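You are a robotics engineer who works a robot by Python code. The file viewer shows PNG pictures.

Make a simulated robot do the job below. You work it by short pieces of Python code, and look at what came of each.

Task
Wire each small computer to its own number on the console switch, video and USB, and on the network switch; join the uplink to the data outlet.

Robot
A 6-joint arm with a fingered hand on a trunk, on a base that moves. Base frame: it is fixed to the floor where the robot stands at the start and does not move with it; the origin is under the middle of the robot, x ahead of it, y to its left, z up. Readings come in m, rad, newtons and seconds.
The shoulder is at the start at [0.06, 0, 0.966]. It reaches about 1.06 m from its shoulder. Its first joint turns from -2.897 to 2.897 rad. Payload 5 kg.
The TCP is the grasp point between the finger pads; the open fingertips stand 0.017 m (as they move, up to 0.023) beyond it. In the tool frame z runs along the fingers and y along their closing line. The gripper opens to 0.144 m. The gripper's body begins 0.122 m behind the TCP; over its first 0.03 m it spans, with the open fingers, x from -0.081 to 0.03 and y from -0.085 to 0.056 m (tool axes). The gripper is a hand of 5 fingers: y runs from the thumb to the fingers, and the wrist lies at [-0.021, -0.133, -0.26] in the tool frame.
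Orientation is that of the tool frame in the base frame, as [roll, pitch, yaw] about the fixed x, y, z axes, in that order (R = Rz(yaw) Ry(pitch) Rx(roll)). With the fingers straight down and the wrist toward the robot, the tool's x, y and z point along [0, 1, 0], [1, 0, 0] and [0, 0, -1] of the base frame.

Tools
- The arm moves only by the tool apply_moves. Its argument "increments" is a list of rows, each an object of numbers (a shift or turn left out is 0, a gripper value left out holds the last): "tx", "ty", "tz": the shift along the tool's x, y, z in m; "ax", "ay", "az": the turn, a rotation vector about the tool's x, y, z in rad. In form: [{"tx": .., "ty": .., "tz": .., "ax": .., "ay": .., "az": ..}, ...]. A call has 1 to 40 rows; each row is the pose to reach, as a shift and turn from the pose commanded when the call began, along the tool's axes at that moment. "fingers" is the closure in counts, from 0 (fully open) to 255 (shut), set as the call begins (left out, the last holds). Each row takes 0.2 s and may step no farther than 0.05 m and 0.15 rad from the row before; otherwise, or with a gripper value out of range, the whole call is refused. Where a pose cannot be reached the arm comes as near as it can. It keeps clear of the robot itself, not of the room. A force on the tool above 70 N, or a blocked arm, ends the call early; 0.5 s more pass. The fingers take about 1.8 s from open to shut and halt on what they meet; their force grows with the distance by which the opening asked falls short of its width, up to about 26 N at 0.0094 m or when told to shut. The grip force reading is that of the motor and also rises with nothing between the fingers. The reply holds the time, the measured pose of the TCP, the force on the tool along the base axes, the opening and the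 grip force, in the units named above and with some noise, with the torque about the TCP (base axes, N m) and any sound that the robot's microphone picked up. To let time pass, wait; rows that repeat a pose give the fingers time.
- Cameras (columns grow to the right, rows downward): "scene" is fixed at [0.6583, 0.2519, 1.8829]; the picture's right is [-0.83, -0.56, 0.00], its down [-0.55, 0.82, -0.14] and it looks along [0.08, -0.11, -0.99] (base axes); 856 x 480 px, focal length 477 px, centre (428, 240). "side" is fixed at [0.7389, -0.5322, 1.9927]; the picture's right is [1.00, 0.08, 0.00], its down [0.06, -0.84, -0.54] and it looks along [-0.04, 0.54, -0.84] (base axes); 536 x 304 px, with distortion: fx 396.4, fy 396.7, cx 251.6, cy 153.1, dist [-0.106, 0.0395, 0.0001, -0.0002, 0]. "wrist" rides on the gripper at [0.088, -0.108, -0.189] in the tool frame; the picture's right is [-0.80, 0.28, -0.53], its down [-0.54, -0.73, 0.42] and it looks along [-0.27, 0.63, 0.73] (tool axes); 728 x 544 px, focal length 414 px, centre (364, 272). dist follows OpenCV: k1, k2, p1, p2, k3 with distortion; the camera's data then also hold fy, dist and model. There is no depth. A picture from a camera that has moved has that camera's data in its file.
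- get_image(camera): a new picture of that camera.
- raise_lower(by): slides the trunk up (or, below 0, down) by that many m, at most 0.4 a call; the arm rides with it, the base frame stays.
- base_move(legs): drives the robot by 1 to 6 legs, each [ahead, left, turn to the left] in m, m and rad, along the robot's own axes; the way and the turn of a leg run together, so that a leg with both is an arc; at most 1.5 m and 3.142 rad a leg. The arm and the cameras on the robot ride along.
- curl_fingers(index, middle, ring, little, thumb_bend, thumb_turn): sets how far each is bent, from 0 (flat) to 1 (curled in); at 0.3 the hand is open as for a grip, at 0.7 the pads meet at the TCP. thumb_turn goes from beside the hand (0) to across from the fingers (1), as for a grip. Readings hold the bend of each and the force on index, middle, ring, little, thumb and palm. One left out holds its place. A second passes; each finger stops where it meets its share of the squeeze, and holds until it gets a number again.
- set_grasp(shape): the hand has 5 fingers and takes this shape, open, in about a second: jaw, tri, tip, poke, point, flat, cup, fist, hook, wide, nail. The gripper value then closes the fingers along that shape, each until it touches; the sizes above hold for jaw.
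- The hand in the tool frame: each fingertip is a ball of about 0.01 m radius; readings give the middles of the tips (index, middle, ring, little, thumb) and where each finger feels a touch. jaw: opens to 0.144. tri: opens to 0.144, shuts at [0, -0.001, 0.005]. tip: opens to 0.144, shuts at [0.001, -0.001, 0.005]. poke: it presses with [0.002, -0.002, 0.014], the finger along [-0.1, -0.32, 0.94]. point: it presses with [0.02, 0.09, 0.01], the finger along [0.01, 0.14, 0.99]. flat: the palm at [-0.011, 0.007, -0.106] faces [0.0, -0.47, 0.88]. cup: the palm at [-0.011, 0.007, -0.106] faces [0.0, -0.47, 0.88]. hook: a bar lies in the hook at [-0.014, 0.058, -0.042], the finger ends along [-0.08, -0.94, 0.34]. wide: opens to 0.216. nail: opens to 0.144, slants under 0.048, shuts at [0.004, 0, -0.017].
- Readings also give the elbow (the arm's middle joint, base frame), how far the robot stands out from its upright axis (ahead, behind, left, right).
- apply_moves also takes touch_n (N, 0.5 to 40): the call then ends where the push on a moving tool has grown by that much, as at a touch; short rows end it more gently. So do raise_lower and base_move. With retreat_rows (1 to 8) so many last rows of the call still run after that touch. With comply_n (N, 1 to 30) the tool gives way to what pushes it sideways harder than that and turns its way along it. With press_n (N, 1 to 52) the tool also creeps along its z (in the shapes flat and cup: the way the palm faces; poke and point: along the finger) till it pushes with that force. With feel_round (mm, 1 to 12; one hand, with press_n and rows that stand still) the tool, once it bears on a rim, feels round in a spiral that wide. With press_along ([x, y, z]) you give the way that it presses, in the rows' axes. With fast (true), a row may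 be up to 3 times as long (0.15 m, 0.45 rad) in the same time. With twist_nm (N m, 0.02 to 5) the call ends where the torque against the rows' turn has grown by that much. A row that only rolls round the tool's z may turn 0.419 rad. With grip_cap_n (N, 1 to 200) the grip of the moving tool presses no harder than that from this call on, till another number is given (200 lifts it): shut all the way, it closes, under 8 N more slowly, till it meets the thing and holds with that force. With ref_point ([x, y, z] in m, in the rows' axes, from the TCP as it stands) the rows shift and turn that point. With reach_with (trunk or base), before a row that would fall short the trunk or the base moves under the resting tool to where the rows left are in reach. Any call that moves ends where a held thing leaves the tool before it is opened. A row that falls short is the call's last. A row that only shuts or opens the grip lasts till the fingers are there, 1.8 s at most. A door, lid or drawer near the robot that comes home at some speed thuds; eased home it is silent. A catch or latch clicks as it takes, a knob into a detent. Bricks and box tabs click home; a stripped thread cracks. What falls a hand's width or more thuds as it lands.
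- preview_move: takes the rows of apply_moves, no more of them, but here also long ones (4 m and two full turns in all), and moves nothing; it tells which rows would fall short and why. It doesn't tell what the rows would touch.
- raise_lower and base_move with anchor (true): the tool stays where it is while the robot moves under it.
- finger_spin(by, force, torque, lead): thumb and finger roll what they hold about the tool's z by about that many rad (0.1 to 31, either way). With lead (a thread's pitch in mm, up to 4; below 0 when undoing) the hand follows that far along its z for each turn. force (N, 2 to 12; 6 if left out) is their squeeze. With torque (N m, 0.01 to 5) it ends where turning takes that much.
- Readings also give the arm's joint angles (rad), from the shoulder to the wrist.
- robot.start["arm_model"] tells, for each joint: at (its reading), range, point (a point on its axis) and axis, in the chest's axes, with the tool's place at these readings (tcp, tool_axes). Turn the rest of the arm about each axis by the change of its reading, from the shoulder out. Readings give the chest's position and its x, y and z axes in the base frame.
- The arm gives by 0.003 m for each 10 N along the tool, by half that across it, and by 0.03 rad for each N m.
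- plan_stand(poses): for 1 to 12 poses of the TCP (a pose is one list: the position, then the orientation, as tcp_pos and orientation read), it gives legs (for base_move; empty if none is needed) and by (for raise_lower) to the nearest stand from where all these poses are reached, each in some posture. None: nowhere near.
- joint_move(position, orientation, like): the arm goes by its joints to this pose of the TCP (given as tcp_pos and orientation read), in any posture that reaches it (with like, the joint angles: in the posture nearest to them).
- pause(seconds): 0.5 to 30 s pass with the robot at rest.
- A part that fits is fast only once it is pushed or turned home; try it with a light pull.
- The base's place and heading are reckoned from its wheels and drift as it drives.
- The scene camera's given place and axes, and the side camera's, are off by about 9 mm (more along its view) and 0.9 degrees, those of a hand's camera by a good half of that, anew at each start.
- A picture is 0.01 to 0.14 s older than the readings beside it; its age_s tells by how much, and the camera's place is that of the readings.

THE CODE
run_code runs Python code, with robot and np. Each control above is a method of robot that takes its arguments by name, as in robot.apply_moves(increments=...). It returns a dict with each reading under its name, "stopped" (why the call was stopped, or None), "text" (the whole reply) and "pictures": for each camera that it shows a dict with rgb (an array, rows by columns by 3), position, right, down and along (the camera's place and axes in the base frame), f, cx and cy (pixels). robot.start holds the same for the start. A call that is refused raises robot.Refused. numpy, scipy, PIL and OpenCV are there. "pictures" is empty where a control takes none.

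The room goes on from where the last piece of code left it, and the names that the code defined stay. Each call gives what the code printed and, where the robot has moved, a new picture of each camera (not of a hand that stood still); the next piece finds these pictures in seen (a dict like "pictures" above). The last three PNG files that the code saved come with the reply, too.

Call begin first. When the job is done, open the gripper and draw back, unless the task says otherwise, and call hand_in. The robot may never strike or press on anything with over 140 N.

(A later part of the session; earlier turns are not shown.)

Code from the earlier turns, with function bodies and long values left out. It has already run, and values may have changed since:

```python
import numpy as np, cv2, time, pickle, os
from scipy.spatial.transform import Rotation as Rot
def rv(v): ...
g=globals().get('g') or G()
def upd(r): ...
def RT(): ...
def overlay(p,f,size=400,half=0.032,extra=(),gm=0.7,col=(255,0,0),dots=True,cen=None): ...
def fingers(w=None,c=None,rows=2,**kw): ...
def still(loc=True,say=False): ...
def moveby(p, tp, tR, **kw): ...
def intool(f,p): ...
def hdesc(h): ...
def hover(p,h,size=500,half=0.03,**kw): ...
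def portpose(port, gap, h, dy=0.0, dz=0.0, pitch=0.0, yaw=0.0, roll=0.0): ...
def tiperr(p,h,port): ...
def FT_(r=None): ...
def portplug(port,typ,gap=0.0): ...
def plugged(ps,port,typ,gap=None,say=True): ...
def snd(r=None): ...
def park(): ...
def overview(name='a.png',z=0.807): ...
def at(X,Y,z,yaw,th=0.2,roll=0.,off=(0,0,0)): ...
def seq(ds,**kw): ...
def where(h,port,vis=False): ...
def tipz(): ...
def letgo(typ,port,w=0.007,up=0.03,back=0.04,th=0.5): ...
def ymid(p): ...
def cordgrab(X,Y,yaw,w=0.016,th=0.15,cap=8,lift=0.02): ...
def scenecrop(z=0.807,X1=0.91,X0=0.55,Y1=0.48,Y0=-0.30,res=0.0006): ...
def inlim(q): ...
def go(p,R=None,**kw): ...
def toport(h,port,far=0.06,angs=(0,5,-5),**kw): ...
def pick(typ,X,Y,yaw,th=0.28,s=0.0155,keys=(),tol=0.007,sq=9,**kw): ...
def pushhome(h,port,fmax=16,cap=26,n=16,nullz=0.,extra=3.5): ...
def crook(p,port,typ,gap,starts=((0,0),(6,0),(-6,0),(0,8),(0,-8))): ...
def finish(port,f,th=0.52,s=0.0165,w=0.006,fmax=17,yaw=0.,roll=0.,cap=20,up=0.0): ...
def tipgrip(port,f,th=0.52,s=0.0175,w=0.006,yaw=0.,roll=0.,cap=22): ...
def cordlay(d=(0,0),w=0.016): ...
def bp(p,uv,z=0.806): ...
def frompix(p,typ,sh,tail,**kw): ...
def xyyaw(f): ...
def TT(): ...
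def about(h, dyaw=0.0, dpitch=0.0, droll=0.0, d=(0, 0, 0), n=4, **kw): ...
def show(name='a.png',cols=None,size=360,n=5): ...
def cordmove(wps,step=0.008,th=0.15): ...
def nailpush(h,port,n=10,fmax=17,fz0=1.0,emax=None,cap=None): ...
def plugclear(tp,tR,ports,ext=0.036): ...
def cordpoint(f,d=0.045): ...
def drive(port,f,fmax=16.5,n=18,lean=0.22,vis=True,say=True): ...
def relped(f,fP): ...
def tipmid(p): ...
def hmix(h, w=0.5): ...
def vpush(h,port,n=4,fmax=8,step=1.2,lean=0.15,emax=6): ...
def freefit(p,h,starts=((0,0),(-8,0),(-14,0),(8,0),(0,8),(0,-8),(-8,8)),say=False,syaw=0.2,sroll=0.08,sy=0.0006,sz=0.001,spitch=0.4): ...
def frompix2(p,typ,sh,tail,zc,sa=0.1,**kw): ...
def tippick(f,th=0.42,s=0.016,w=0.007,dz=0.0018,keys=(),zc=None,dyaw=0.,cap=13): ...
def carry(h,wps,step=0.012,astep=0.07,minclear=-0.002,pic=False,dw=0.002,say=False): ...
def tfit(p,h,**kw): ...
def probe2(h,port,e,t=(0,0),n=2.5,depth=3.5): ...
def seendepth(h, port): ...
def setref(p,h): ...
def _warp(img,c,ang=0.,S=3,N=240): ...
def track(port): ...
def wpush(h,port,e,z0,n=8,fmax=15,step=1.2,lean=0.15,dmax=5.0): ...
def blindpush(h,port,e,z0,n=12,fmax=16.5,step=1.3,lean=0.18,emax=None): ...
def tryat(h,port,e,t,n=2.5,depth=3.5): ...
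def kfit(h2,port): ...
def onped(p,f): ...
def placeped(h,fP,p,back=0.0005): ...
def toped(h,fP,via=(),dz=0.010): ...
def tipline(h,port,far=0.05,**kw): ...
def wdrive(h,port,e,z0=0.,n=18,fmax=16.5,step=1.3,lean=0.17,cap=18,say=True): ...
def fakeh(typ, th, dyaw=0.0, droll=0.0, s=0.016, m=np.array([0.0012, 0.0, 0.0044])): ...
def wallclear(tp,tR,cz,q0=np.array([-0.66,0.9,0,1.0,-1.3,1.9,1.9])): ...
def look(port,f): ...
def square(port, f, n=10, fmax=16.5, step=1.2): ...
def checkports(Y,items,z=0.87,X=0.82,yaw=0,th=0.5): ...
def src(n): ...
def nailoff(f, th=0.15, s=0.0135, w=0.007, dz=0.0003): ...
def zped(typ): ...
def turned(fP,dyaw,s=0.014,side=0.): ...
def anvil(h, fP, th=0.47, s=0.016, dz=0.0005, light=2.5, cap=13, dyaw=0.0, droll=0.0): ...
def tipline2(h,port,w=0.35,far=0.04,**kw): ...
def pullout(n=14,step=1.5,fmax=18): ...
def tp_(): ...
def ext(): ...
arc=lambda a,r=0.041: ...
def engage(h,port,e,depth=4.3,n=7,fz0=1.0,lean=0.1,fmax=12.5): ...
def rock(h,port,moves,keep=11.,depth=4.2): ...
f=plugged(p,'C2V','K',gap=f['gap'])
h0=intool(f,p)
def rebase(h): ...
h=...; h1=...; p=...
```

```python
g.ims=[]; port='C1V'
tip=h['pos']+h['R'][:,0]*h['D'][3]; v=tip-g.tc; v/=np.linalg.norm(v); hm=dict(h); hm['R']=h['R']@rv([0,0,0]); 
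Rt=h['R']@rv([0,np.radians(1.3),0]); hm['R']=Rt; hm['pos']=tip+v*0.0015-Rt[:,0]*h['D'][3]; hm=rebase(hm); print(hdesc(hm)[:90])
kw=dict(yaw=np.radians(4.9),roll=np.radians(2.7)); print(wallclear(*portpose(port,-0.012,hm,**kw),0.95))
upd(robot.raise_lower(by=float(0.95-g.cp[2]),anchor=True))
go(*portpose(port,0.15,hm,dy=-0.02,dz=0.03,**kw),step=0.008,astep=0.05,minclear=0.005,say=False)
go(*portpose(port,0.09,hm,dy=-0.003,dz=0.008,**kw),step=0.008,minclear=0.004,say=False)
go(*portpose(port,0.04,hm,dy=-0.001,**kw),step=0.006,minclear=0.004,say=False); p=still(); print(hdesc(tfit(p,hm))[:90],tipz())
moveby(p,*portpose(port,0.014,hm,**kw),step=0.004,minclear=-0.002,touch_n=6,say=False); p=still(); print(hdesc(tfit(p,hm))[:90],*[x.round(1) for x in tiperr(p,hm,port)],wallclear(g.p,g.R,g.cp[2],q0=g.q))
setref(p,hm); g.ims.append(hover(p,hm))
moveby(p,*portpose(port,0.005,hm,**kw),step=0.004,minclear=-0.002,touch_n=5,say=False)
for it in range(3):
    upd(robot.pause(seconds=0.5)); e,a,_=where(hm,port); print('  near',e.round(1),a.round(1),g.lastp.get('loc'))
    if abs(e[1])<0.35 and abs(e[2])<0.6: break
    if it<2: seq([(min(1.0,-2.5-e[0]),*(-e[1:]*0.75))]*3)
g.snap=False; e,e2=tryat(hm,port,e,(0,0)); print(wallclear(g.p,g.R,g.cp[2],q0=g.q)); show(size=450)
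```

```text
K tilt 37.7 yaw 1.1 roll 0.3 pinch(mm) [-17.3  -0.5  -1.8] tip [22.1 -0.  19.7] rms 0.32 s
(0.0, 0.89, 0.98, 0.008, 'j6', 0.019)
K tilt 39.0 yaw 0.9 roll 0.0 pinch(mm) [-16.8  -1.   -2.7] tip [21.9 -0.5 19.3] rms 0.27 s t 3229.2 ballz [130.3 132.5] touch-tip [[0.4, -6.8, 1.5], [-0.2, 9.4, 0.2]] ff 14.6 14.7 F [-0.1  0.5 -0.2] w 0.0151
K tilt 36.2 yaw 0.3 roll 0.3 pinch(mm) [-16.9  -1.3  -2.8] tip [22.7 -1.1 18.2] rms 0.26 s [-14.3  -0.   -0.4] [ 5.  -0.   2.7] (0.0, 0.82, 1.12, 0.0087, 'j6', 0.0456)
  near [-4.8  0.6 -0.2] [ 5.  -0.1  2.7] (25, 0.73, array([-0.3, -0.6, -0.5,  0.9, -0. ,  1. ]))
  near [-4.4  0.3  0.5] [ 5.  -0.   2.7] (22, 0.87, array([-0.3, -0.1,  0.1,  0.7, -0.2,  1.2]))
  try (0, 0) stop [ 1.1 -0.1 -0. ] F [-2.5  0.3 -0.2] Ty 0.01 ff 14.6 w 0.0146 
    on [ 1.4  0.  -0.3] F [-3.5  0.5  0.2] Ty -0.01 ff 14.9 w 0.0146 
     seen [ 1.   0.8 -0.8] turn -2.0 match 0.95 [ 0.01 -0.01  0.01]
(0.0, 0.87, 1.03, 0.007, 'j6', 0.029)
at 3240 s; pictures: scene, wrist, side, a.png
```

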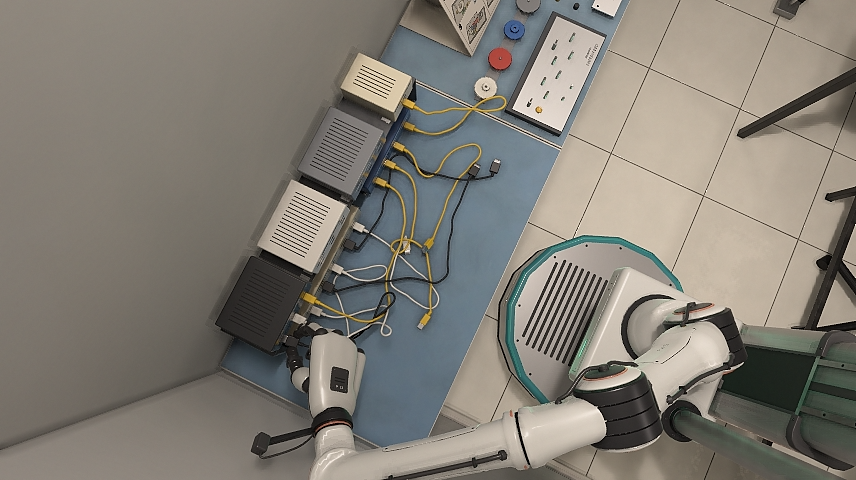

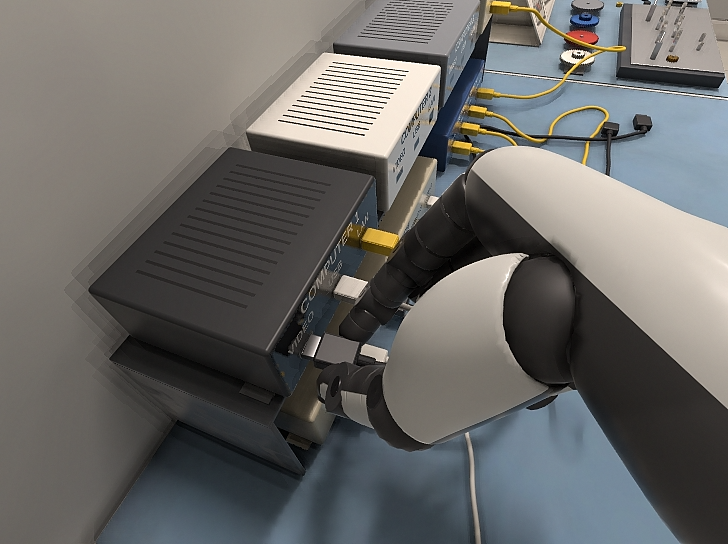

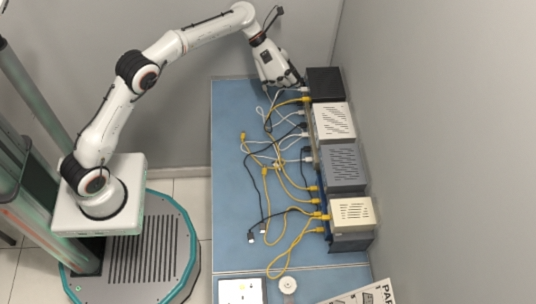

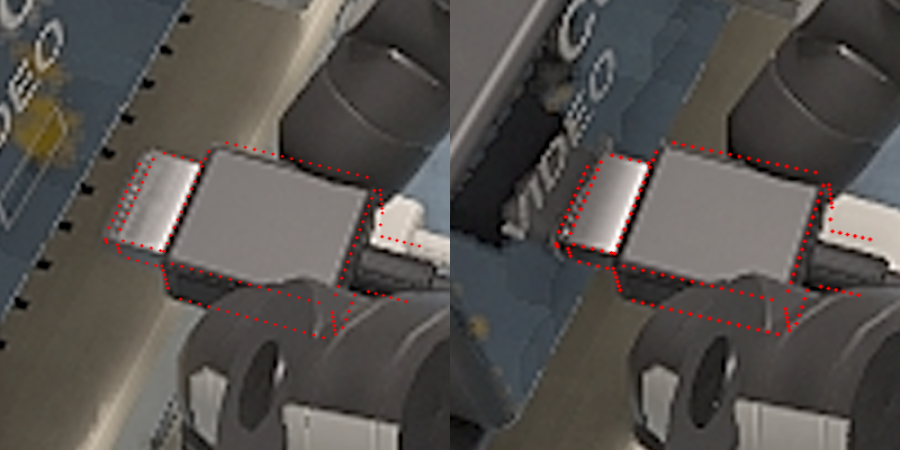

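```python
g.ims=[]
def wc(): return wallclear(g.p,g.R,g.cp[2],q0=g.q)[3]
def spin(dyaw=0.,droll=0.,d=(0,0,0),n=4):
    # turn the hand about the pinch
    c=g.p+g.R@tipmid(dict(tips=np.array(g.r['fingertips']))); rows=[]
    for k in range(1,n+1):
        u=min(1,k/max(1,n-2)); Q=rv(RT()@np.radians([droll,0,dyaw])*u); p_=c+Q@(g.p-c)+RT()@np.array(d)/1000*u; t=g.R.T@(p_-g.p); w=Rot.from_matrix(g.R.T@Q@g.R).as_rotvec()
        rows.append(dict(zip(('tx','ty','tz','ax','ay','az'),map(float,np.r_[t,w]))))
    return upd(robot.apply_moves(increments=rows))
f=portplug(port,'K',0.0082); f['gap']=0.0082; f=look(port,f)
for k in range(7):
    F=FT_(); dy=float(np.clip((F[1]-0.28*F[0])*0.3,-0.5,0.6))
    spin(dyaw=0.4 if wc()-dy/1000<0.006 else 0,d=(1.2,dy,float(np.clip(F[2]*0.3,-0.4,0.4))),n=5); f=look(port,f); print('      wall',wc(),g.r['width'])
    if FT_()[0]<-13 or f['gap']<0.003: break
g.ims.append(overlay(g.lastp,f,500,0.035)); show(size=500)
```

```text
gap 8.2 ypr [ 5. -2.  3.] F [-3.5  0.5  0.2] Tz 0.01 14.9 15.8 
   gap 8.3 ypr [ 5. -1.  2.] F [-5.2  0.9  0.5] Tz 0.03 14.8 16.5 
      wall 0.0074 0.0147
   gap 7.7 ypr [5. 1. 2.] F [-6.8 -0.   0.4] Tz 0.01 15.0 15.9 
      wall 0.0076 0.0156
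   gap 7.3 ypr [5. 0. 3.] F [-9.6 -2.5  0.1] Tz -0.06 16.4 15.4 
      wall 0.0063 0.0157
   gap 6.7 ypr [4. 1. 3.] F [-11.5  -2.7   0.6] Tz -0.05 16.6 14.9 
      wall 0.0059 0.0156
   gap 6.2 ypr [5. 1. 3.] F [-13.   -2.7   0.2] Tz -0.05 16.4 15.1 
      wall 0.0054 0.0157
at 3245 s; pictures: scene, wrist, side, a.png
```

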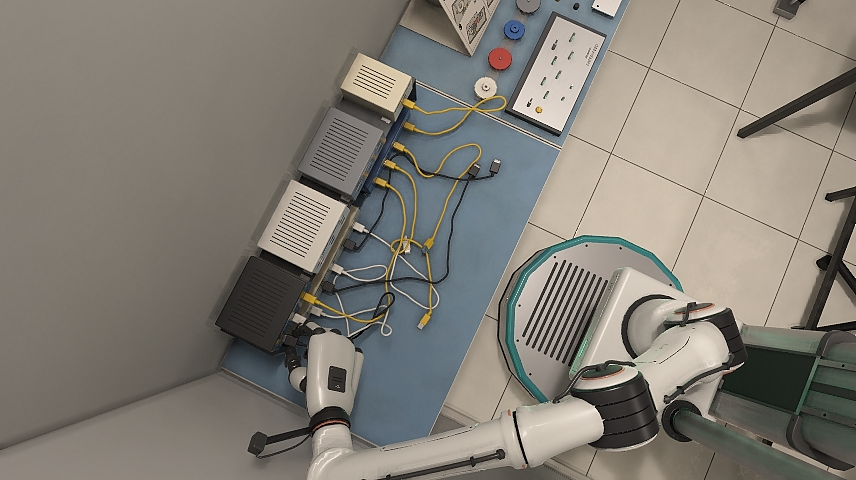

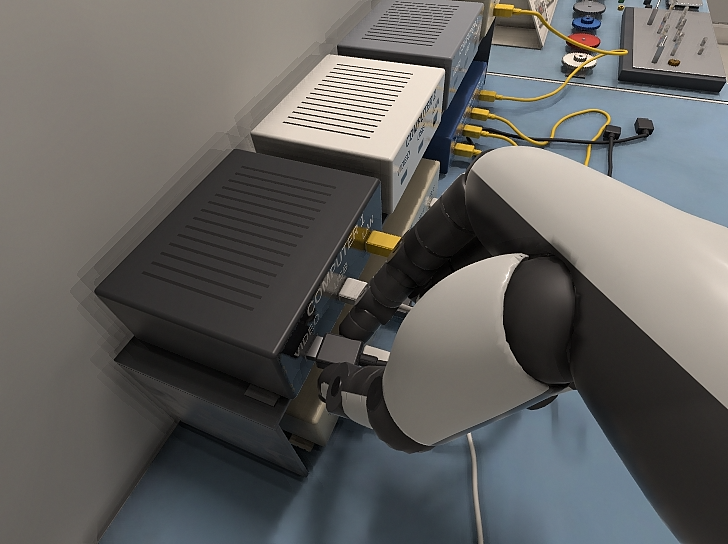

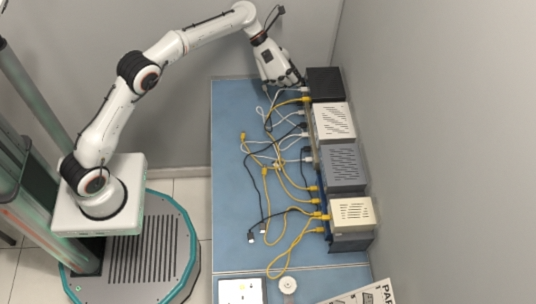

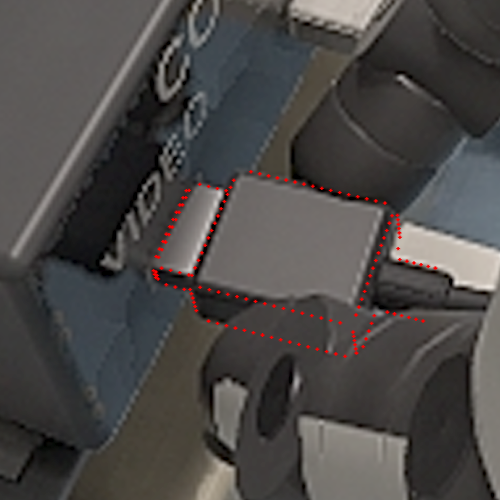

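```python
g.ims=[]
fingers(c=255,rows=2,grip_cap_n=19); g.cap=19
def square2(port,f,n=10,fmax=16.5,step=1.1,wmin=0.0065,ytar=1.5,fy=7.0):
    for k in range(n):
        F=FT_(); yw=f['ypr'][0]; dy=float(np.clip(0.25*(yw-ytar),-0.7,0.8))
        if abs(F[1])>fy and dy*F[1]<0: dy=0.
        dx=step if F[0]>-(fmax if (yw<3.5 or f['gap']<0.002) else 12.5) else (0.0 if F[0]>-fmax-1.5 else -0.4)
        need=wmin-(wc()-dy/1000); dyaw=float(np.clip(need/0.0034,0,0.6))
        spin(dyaw=dyaw,d=(dx,dy,float(np.clip(F[2]*0.25,-0.4,0.4))),n=5); f=look(port,f); g.snap|=any('snap' in x for x in snd())
        if f['gap']<0.00035 and FT_()[0]<-fmax+1.5: break
    print('wall',wc(),g.r['width']); g.ims.append(overlay(g.lastp,f,500,0.035)); return f
f=square2(port,f,n=9); show(size=500)
```

```text
gap 5.7 ypr [5. 2. 3.] F [-14.7  -4.5   0.4] Tz -0.09 20.6 17.5 
   gap 5.6 ypr [4. 4. 2.] F [-14.5  -5.1   0.3] Tz -0.10 20.7 17.2 
   gap 5.3 ypr [4. 3. 2.] F [-14.1  -6.    0.4] Tz -0.14 21.5 16.7 
   gap 5.3 ypr [3. 3. 2.] F [-14.8  -6.4   0.2] Tz -0.12 21.5 16.6 
   gap 5.0 ypr [3. 3. 2.] F [-13.5  -7.1   0.7] Tz -0.18 22.0 16.5 
   gap 4.6 ypr [3. 7. 2.] F [-13.8  -7.2   0. ] Tz -0.16 21.9 16.7 
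   gap 5.0 ypr [1. 9. 2.] F [-15.2  -6.    1. ] Tz -0.15 20.9 16.9 
   gap 3.3 ypr [2. 3. 3.] F [-15.   -5.4   0.6] Tz -0.15 20.5 16.8 ['heard: snap']
   gap 1.0 ypr [2. 1. 3.] F [-16.9  -4.    1.3] Tz -0.19 20.5 18.2 
wall 0.0076 0.0151
at 3256 s; pictures: scene, wrist, side, a.png
```

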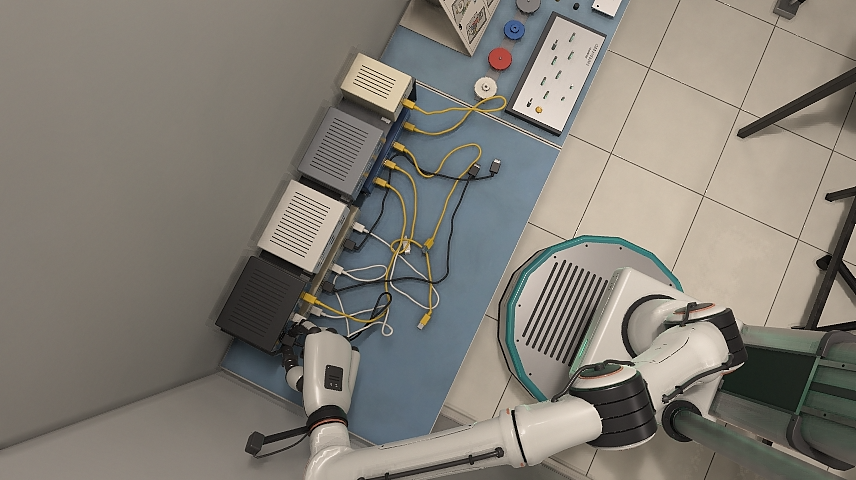

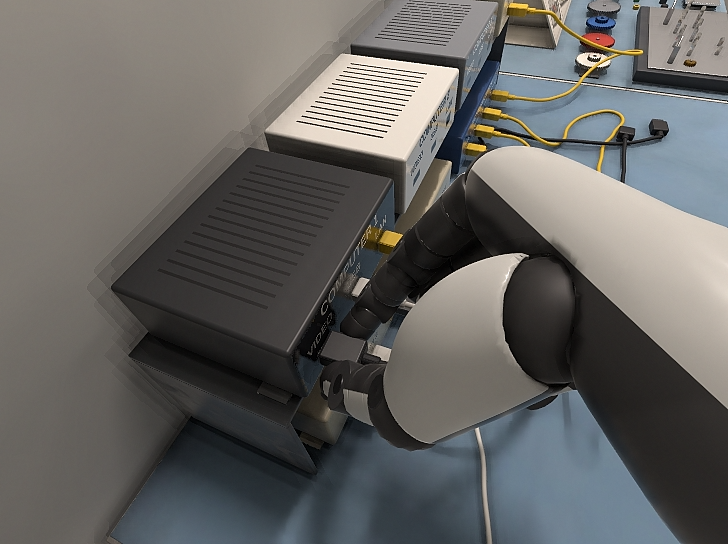

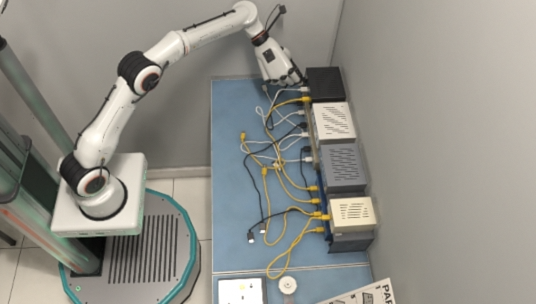

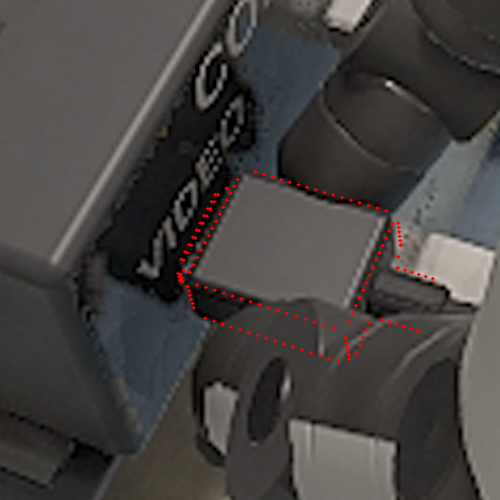

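```python
for n in ['look','square2','letgo','verify']:
    try:
        print(src(n))
    except Exception as ex:
        print(n, ex)
```

```text
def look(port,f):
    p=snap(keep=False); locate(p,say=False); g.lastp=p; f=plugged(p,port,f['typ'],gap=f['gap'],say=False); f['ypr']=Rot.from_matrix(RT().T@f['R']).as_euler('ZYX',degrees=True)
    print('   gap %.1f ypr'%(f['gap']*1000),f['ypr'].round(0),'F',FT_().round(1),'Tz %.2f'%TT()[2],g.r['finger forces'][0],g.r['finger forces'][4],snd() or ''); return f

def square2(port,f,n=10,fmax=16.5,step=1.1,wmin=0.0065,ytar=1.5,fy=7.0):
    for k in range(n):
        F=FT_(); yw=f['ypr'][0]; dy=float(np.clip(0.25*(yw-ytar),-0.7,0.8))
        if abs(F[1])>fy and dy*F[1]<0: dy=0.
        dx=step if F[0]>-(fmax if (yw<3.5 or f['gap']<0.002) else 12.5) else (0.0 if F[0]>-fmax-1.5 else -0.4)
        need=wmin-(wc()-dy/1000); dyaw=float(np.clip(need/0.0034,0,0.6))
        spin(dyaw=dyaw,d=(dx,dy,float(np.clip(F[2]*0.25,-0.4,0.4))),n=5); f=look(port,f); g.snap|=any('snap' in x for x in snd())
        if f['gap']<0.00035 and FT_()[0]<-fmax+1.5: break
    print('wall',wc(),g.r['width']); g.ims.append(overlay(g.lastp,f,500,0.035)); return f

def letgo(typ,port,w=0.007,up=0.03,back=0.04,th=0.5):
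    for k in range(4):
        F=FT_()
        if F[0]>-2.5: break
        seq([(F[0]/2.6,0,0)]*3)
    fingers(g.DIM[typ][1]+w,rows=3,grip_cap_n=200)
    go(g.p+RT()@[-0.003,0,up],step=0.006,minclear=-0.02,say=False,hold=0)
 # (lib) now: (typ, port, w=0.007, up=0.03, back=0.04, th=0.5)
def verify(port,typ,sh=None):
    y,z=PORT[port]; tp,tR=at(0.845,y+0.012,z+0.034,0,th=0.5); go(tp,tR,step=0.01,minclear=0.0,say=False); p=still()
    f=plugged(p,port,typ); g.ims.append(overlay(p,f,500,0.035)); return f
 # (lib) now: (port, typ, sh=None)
at 3256 s; pictures: none, as the robot has not moved
```

```python
f=look('C1V',f)
f=square2('C1V',f,n=3)
show(900)
```

```text
gap 0.7 ypr [3. 1. 3.] F [-16.9  -4.    1.3] Tz -0.19 20.5 18.2 
   gap 0.7 ypr [2. 0. 3.] F [-15.3  -4.4   0.9] Tz -0.24 21.2 18.0 
   gap 0.7 ypr [2. 0. 3.] F [-16.7  -3.5  -0.2] Tz -0.18 20.6 17.9 
   gap 0.7 ypr [2. 1. 2.] F [-16.6  -3.8  -0. ] Tz -0.18 19.9 17.0 
wall 0.0077 0.0151
Traceback (most recent call last):
  File "code348", line 3, in <module>
    show(900)
    ~~~~^^^^^
  File "code180", line 4, in show
    if ims: Image.fromarray(np.hstack(ims)).save(name)
            ~~~~~~~~~~~~~~~~~~~~~~~~~~~~~~~~~~~~^^^^^^
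ValueError: unknown file extension:
at 3259 s; pictures: scene, wrist, side
```

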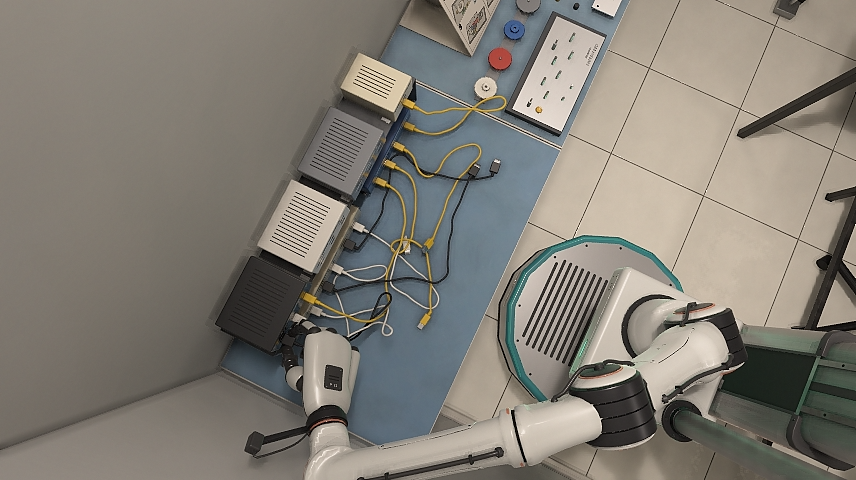

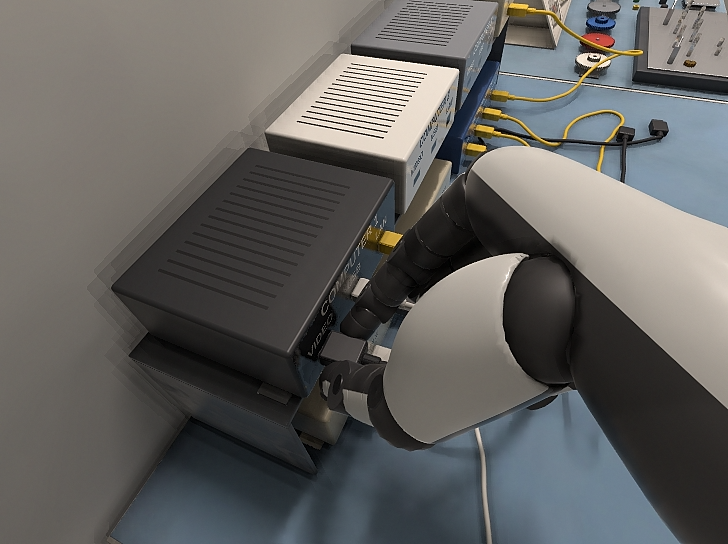

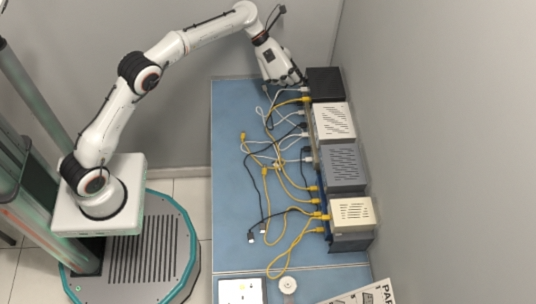

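```python
print(src('show')); print(src('overlay')); print(src('crop')); print(src('plugged')); print(src('wallclear')); print(src('wc'))
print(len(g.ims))
show()
```

```text
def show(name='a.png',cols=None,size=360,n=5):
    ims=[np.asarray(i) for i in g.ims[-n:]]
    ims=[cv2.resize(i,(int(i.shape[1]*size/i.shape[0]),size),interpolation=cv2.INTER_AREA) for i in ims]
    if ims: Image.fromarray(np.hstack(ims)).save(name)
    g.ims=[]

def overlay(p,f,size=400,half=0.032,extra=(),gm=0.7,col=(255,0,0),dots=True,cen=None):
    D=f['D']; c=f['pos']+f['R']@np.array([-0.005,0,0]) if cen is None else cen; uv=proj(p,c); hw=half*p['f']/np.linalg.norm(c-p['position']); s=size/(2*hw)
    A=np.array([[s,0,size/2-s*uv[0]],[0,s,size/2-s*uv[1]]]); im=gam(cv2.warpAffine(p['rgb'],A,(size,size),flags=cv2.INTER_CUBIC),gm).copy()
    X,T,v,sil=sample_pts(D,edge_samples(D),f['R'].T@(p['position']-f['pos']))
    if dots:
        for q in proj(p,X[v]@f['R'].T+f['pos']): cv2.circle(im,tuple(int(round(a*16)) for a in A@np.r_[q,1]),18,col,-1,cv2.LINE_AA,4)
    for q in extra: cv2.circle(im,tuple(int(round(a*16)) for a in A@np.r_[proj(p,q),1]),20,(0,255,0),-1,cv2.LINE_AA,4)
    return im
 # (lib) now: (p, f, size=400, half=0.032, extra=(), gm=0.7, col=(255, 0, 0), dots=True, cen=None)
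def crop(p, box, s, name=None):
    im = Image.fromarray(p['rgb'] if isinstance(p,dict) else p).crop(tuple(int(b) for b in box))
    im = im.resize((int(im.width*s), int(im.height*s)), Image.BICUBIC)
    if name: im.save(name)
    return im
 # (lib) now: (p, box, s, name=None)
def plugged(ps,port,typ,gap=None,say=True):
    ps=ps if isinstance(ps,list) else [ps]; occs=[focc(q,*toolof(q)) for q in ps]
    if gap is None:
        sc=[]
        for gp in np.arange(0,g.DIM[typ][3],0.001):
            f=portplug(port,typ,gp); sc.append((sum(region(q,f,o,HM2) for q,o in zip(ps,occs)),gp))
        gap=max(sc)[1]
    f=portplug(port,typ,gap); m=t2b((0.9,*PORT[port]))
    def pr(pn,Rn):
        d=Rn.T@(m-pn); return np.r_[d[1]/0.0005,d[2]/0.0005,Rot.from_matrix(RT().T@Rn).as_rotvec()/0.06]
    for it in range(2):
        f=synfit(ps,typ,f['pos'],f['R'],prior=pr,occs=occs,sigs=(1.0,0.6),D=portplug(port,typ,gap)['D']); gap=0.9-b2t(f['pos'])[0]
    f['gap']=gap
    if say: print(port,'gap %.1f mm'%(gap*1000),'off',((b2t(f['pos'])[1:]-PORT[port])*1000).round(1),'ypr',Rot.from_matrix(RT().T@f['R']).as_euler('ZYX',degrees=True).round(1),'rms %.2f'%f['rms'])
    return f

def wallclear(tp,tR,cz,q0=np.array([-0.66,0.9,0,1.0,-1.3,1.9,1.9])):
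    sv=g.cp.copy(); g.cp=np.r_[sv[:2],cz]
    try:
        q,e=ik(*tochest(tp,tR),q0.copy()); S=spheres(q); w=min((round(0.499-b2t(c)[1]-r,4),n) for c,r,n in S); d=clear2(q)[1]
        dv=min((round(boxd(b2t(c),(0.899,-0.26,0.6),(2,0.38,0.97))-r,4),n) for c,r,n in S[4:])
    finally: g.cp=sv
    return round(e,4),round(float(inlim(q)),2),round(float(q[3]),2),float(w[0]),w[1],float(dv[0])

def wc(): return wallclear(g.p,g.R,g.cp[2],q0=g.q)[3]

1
at 3259 s; pictures: a.png
```

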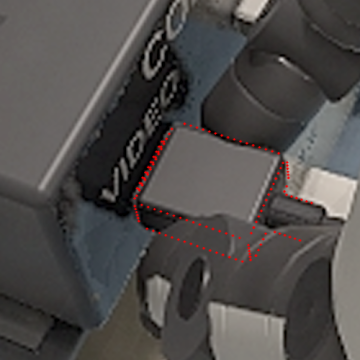

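```python
letgo('K','C1V',w=0.005)
print(FT_().round(1), wc())
tp,tR=at(0.845,0.325,0.968,12,0.55)
print(wallclear(tp,tR,g.cp[2],q0=g.q))
```

```text
[ 0.1  0.8 -0.4] 0.0074
(0.0, 1.08, 1.11, 0.0282, 'j6', 0.0639)
at 3264 s; pictures: scene, wrist, side
```

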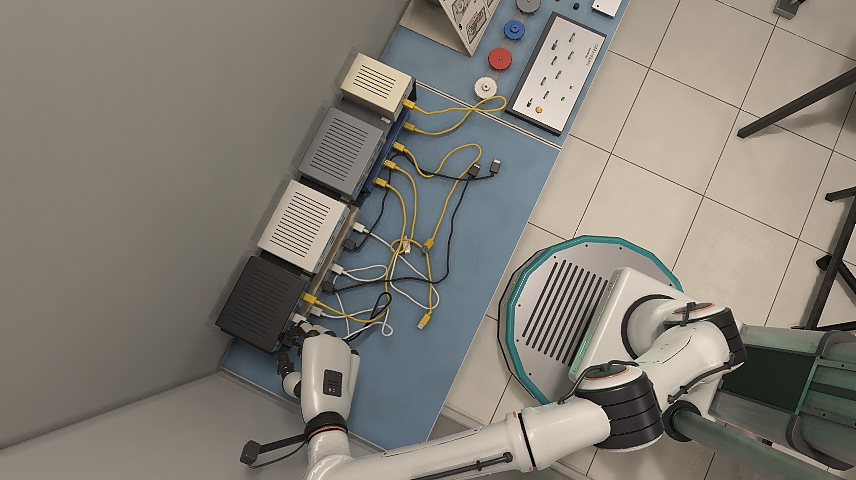

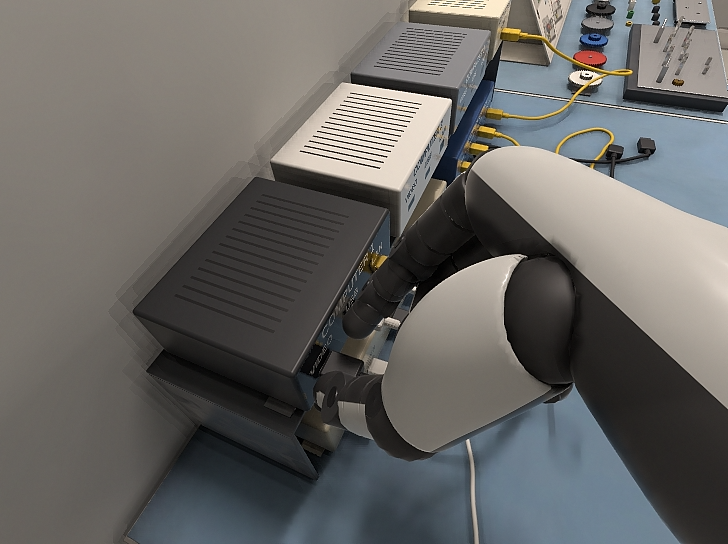

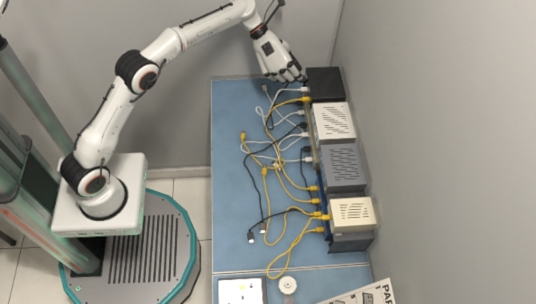

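```python
go(tp,tR,step=0.008,minclear=0.0,say=False); p=still()
for port,typ in [('C1V','K'),('C1U','W'),('C1L','Y')]:
    f=plugged(p,port,typ,gap=0); g.ims.append(overlay(p,f,500,0.03,dots=False))
show(size=500)
```

```text
C1V gap 0.2 mm off [ 0.1 -0.2] ypr [0.9 3.  2.4] rms 0.14
C1U gap -0.3 mm off [-0. -0.] ypr [-0.   0.2  1. ] rms 0.22
C1L gap 0.1 mm off [-0.1  0.1] ypr [-0.5  0.2 -0. ] rms 0.43
at 3266 s; pictures: scene, wrist, side, a.png
```

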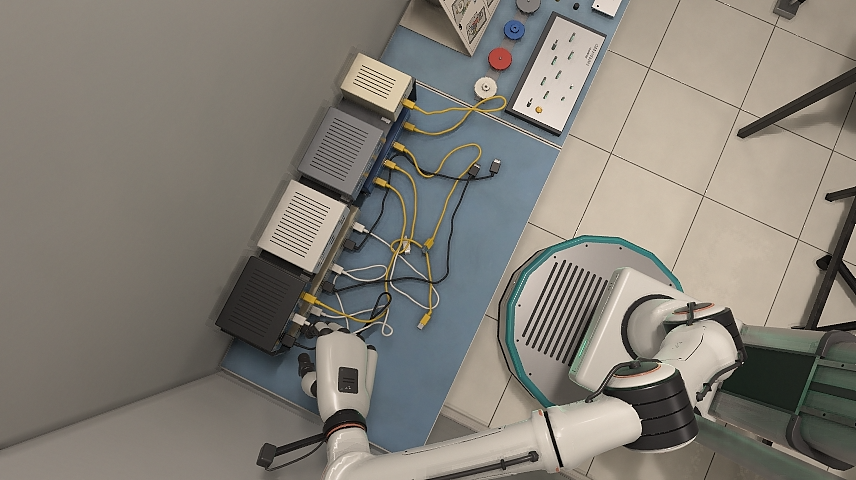

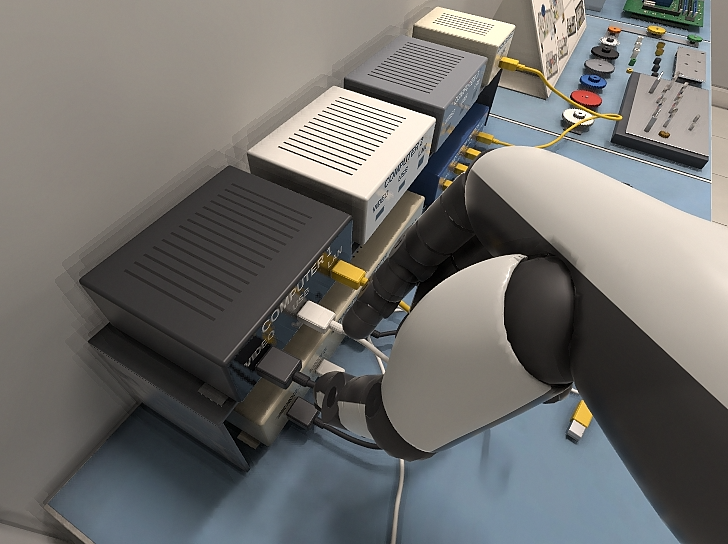

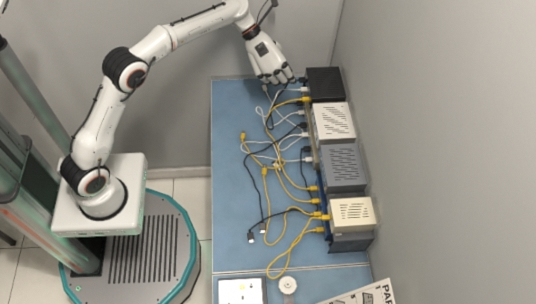

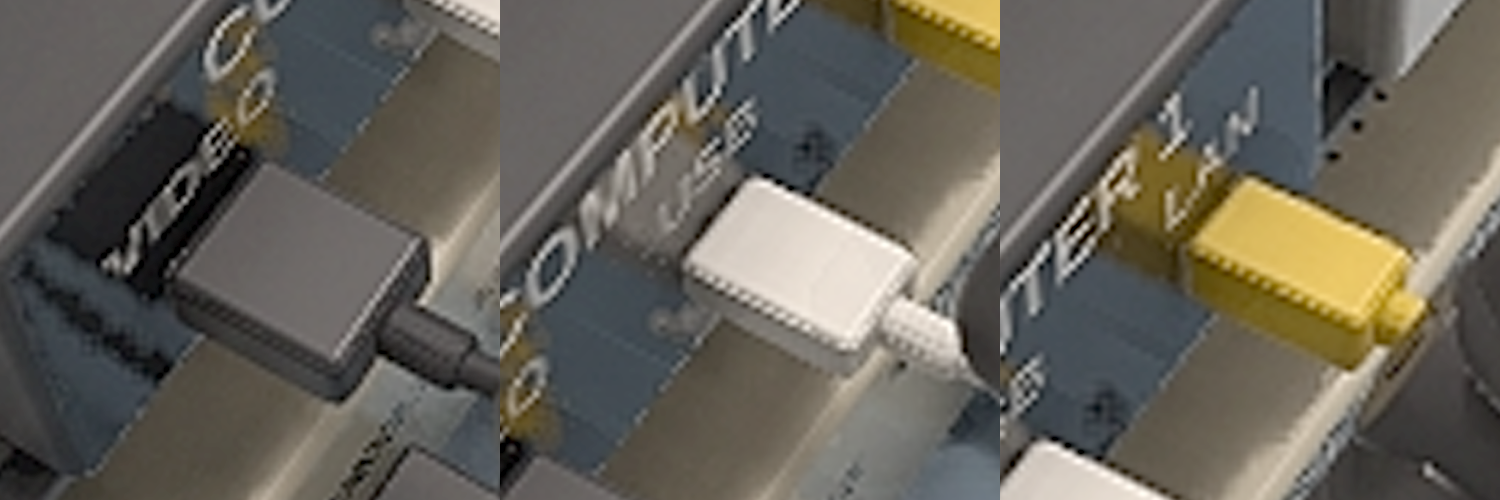

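```python
for n in ['park','overview','pick','carry','tipline2','tryat','engage','nailpush','rock','tipgrip','square']:
    try:
        print(src(n))
    except Exception as ex:
        print(n, ex)
```

```text
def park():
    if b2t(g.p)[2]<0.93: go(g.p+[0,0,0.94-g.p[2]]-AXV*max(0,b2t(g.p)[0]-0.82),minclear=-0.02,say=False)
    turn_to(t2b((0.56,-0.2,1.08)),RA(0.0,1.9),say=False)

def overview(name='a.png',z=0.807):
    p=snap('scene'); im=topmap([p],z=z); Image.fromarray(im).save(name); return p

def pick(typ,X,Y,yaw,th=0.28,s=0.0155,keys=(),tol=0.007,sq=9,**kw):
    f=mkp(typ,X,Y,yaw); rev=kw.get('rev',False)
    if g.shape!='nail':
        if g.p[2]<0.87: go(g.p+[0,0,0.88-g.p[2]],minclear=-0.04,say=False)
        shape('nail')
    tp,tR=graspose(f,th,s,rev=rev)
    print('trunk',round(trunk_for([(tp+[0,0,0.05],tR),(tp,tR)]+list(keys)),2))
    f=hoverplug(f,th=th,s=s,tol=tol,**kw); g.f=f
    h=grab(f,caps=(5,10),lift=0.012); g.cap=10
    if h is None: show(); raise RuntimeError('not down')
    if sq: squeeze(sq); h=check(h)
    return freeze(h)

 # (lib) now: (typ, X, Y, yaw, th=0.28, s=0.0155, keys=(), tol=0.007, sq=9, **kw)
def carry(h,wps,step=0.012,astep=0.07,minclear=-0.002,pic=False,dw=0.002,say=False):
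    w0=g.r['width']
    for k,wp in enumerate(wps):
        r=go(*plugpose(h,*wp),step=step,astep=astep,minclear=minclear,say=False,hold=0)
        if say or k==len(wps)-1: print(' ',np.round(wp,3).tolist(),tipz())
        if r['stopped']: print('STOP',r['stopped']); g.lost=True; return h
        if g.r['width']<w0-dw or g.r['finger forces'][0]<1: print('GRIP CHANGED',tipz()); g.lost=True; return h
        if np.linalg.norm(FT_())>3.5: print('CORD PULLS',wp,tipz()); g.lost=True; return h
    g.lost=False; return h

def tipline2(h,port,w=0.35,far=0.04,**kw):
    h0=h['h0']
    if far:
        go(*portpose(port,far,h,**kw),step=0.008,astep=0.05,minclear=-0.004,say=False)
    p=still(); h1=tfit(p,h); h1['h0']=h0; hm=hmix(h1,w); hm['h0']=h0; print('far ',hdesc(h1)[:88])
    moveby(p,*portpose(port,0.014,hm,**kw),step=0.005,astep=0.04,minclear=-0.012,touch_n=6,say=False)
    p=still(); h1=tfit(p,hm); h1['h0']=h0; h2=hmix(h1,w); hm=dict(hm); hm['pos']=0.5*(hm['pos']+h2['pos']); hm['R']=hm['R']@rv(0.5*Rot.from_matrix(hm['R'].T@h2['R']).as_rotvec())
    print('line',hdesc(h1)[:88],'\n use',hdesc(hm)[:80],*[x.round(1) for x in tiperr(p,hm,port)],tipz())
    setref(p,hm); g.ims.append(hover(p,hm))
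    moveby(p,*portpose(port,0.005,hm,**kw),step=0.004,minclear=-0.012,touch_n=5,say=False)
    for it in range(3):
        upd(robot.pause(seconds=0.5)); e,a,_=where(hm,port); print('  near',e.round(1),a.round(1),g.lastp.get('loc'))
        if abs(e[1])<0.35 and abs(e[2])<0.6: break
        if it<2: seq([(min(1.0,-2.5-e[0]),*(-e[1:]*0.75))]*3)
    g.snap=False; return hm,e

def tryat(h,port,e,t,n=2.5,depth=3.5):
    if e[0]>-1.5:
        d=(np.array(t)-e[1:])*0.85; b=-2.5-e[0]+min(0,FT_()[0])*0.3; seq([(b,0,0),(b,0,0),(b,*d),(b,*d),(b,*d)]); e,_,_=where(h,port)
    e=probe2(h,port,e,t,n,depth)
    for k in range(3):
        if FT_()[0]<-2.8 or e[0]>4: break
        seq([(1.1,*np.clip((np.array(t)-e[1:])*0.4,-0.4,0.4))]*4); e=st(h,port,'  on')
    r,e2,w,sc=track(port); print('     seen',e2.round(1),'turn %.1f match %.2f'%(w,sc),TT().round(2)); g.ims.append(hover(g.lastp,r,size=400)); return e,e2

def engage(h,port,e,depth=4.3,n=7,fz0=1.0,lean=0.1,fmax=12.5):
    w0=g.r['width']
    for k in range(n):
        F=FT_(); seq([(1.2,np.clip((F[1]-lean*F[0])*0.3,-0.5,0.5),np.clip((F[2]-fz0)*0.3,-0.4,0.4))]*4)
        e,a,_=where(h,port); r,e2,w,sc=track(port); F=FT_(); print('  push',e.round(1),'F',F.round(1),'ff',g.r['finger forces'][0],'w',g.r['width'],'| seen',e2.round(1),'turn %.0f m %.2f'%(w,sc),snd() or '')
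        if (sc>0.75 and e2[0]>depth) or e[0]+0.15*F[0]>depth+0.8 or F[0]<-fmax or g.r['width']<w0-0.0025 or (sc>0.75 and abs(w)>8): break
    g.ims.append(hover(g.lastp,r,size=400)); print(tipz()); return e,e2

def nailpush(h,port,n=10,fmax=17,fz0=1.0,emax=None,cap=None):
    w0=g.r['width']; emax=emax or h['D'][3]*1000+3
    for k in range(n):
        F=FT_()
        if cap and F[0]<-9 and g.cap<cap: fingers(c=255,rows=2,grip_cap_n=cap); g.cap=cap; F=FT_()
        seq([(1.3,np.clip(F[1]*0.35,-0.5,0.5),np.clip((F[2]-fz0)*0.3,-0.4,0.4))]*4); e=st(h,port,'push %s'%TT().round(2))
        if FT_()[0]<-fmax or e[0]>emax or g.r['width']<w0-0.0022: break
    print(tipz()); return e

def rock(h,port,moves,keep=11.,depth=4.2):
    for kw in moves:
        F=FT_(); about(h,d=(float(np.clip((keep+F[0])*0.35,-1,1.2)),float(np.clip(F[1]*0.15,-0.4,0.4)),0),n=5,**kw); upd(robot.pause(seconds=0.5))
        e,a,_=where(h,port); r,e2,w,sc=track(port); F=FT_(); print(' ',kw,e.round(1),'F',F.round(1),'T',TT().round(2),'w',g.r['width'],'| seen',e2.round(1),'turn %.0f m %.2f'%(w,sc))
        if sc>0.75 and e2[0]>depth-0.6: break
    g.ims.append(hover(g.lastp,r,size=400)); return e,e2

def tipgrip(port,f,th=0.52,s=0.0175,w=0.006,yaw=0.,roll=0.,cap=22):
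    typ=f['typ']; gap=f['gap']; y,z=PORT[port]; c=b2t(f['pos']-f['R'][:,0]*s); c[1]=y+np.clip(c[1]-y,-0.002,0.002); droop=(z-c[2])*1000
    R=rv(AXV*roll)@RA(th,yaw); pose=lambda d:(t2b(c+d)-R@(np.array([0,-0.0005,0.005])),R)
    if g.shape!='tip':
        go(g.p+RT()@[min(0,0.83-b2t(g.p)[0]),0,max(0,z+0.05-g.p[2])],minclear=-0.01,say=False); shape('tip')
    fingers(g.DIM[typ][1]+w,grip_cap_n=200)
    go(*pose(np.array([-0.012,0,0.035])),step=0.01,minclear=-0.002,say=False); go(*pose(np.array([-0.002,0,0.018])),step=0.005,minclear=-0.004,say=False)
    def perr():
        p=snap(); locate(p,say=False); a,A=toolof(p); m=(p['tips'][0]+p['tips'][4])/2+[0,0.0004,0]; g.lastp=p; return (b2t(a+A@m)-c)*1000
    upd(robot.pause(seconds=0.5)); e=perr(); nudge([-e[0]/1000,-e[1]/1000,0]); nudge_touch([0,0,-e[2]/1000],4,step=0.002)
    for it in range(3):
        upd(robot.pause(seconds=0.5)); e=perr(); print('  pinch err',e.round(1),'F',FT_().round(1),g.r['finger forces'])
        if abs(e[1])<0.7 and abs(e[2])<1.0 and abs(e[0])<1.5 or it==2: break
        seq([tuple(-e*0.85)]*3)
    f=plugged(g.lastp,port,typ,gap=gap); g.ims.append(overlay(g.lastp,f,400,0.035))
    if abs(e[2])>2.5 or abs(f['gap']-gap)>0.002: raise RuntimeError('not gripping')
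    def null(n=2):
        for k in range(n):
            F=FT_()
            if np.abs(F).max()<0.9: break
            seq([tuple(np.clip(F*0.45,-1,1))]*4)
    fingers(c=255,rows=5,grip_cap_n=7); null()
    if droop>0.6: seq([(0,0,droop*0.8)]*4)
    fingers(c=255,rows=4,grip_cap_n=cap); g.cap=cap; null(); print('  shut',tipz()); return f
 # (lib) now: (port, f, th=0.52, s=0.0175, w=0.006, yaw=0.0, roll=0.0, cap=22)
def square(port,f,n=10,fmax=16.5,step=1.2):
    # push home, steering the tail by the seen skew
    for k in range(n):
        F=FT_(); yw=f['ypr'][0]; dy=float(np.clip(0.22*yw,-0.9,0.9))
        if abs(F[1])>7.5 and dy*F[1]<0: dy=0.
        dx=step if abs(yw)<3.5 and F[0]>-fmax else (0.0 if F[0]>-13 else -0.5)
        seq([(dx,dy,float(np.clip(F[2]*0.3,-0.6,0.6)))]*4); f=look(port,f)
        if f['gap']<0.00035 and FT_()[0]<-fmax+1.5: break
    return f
at 3266 s; pictures: none, as the robot has not moved
```

```python
go(*at(0.76,0.30,1.0,12,0.55),step=0.012,minclear=0.0,say=False)
park(); p=overview()
print(src('topmap')); print(src('survey')); print(src('local'))
```

```text
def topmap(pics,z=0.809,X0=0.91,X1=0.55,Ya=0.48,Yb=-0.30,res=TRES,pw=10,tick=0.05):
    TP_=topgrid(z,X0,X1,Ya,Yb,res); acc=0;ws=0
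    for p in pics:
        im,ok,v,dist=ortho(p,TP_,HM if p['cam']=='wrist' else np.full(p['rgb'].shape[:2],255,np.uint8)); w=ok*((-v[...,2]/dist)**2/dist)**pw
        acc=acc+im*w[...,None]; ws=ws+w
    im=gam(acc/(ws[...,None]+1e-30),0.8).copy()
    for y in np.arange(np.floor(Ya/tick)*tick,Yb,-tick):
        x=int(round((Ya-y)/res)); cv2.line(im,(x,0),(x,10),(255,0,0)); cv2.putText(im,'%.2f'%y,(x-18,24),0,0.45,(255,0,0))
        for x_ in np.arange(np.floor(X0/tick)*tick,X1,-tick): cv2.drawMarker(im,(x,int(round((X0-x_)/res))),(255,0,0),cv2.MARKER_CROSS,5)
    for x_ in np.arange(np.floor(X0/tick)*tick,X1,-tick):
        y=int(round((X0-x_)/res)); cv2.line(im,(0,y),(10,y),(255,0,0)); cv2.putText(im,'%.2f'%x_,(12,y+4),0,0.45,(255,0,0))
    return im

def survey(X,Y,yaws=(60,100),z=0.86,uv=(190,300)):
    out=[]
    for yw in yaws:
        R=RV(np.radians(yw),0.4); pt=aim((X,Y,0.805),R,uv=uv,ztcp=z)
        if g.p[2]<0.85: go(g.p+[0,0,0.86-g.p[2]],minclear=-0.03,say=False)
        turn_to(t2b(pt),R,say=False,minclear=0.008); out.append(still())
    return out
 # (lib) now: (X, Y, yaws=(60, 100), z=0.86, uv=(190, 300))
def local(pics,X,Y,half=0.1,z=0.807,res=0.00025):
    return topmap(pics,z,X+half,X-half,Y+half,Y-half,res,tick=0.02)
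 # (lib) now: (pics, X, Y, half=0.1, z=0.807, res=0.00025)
at 3274 s; pictures: scene, wrist, side, a.png
```

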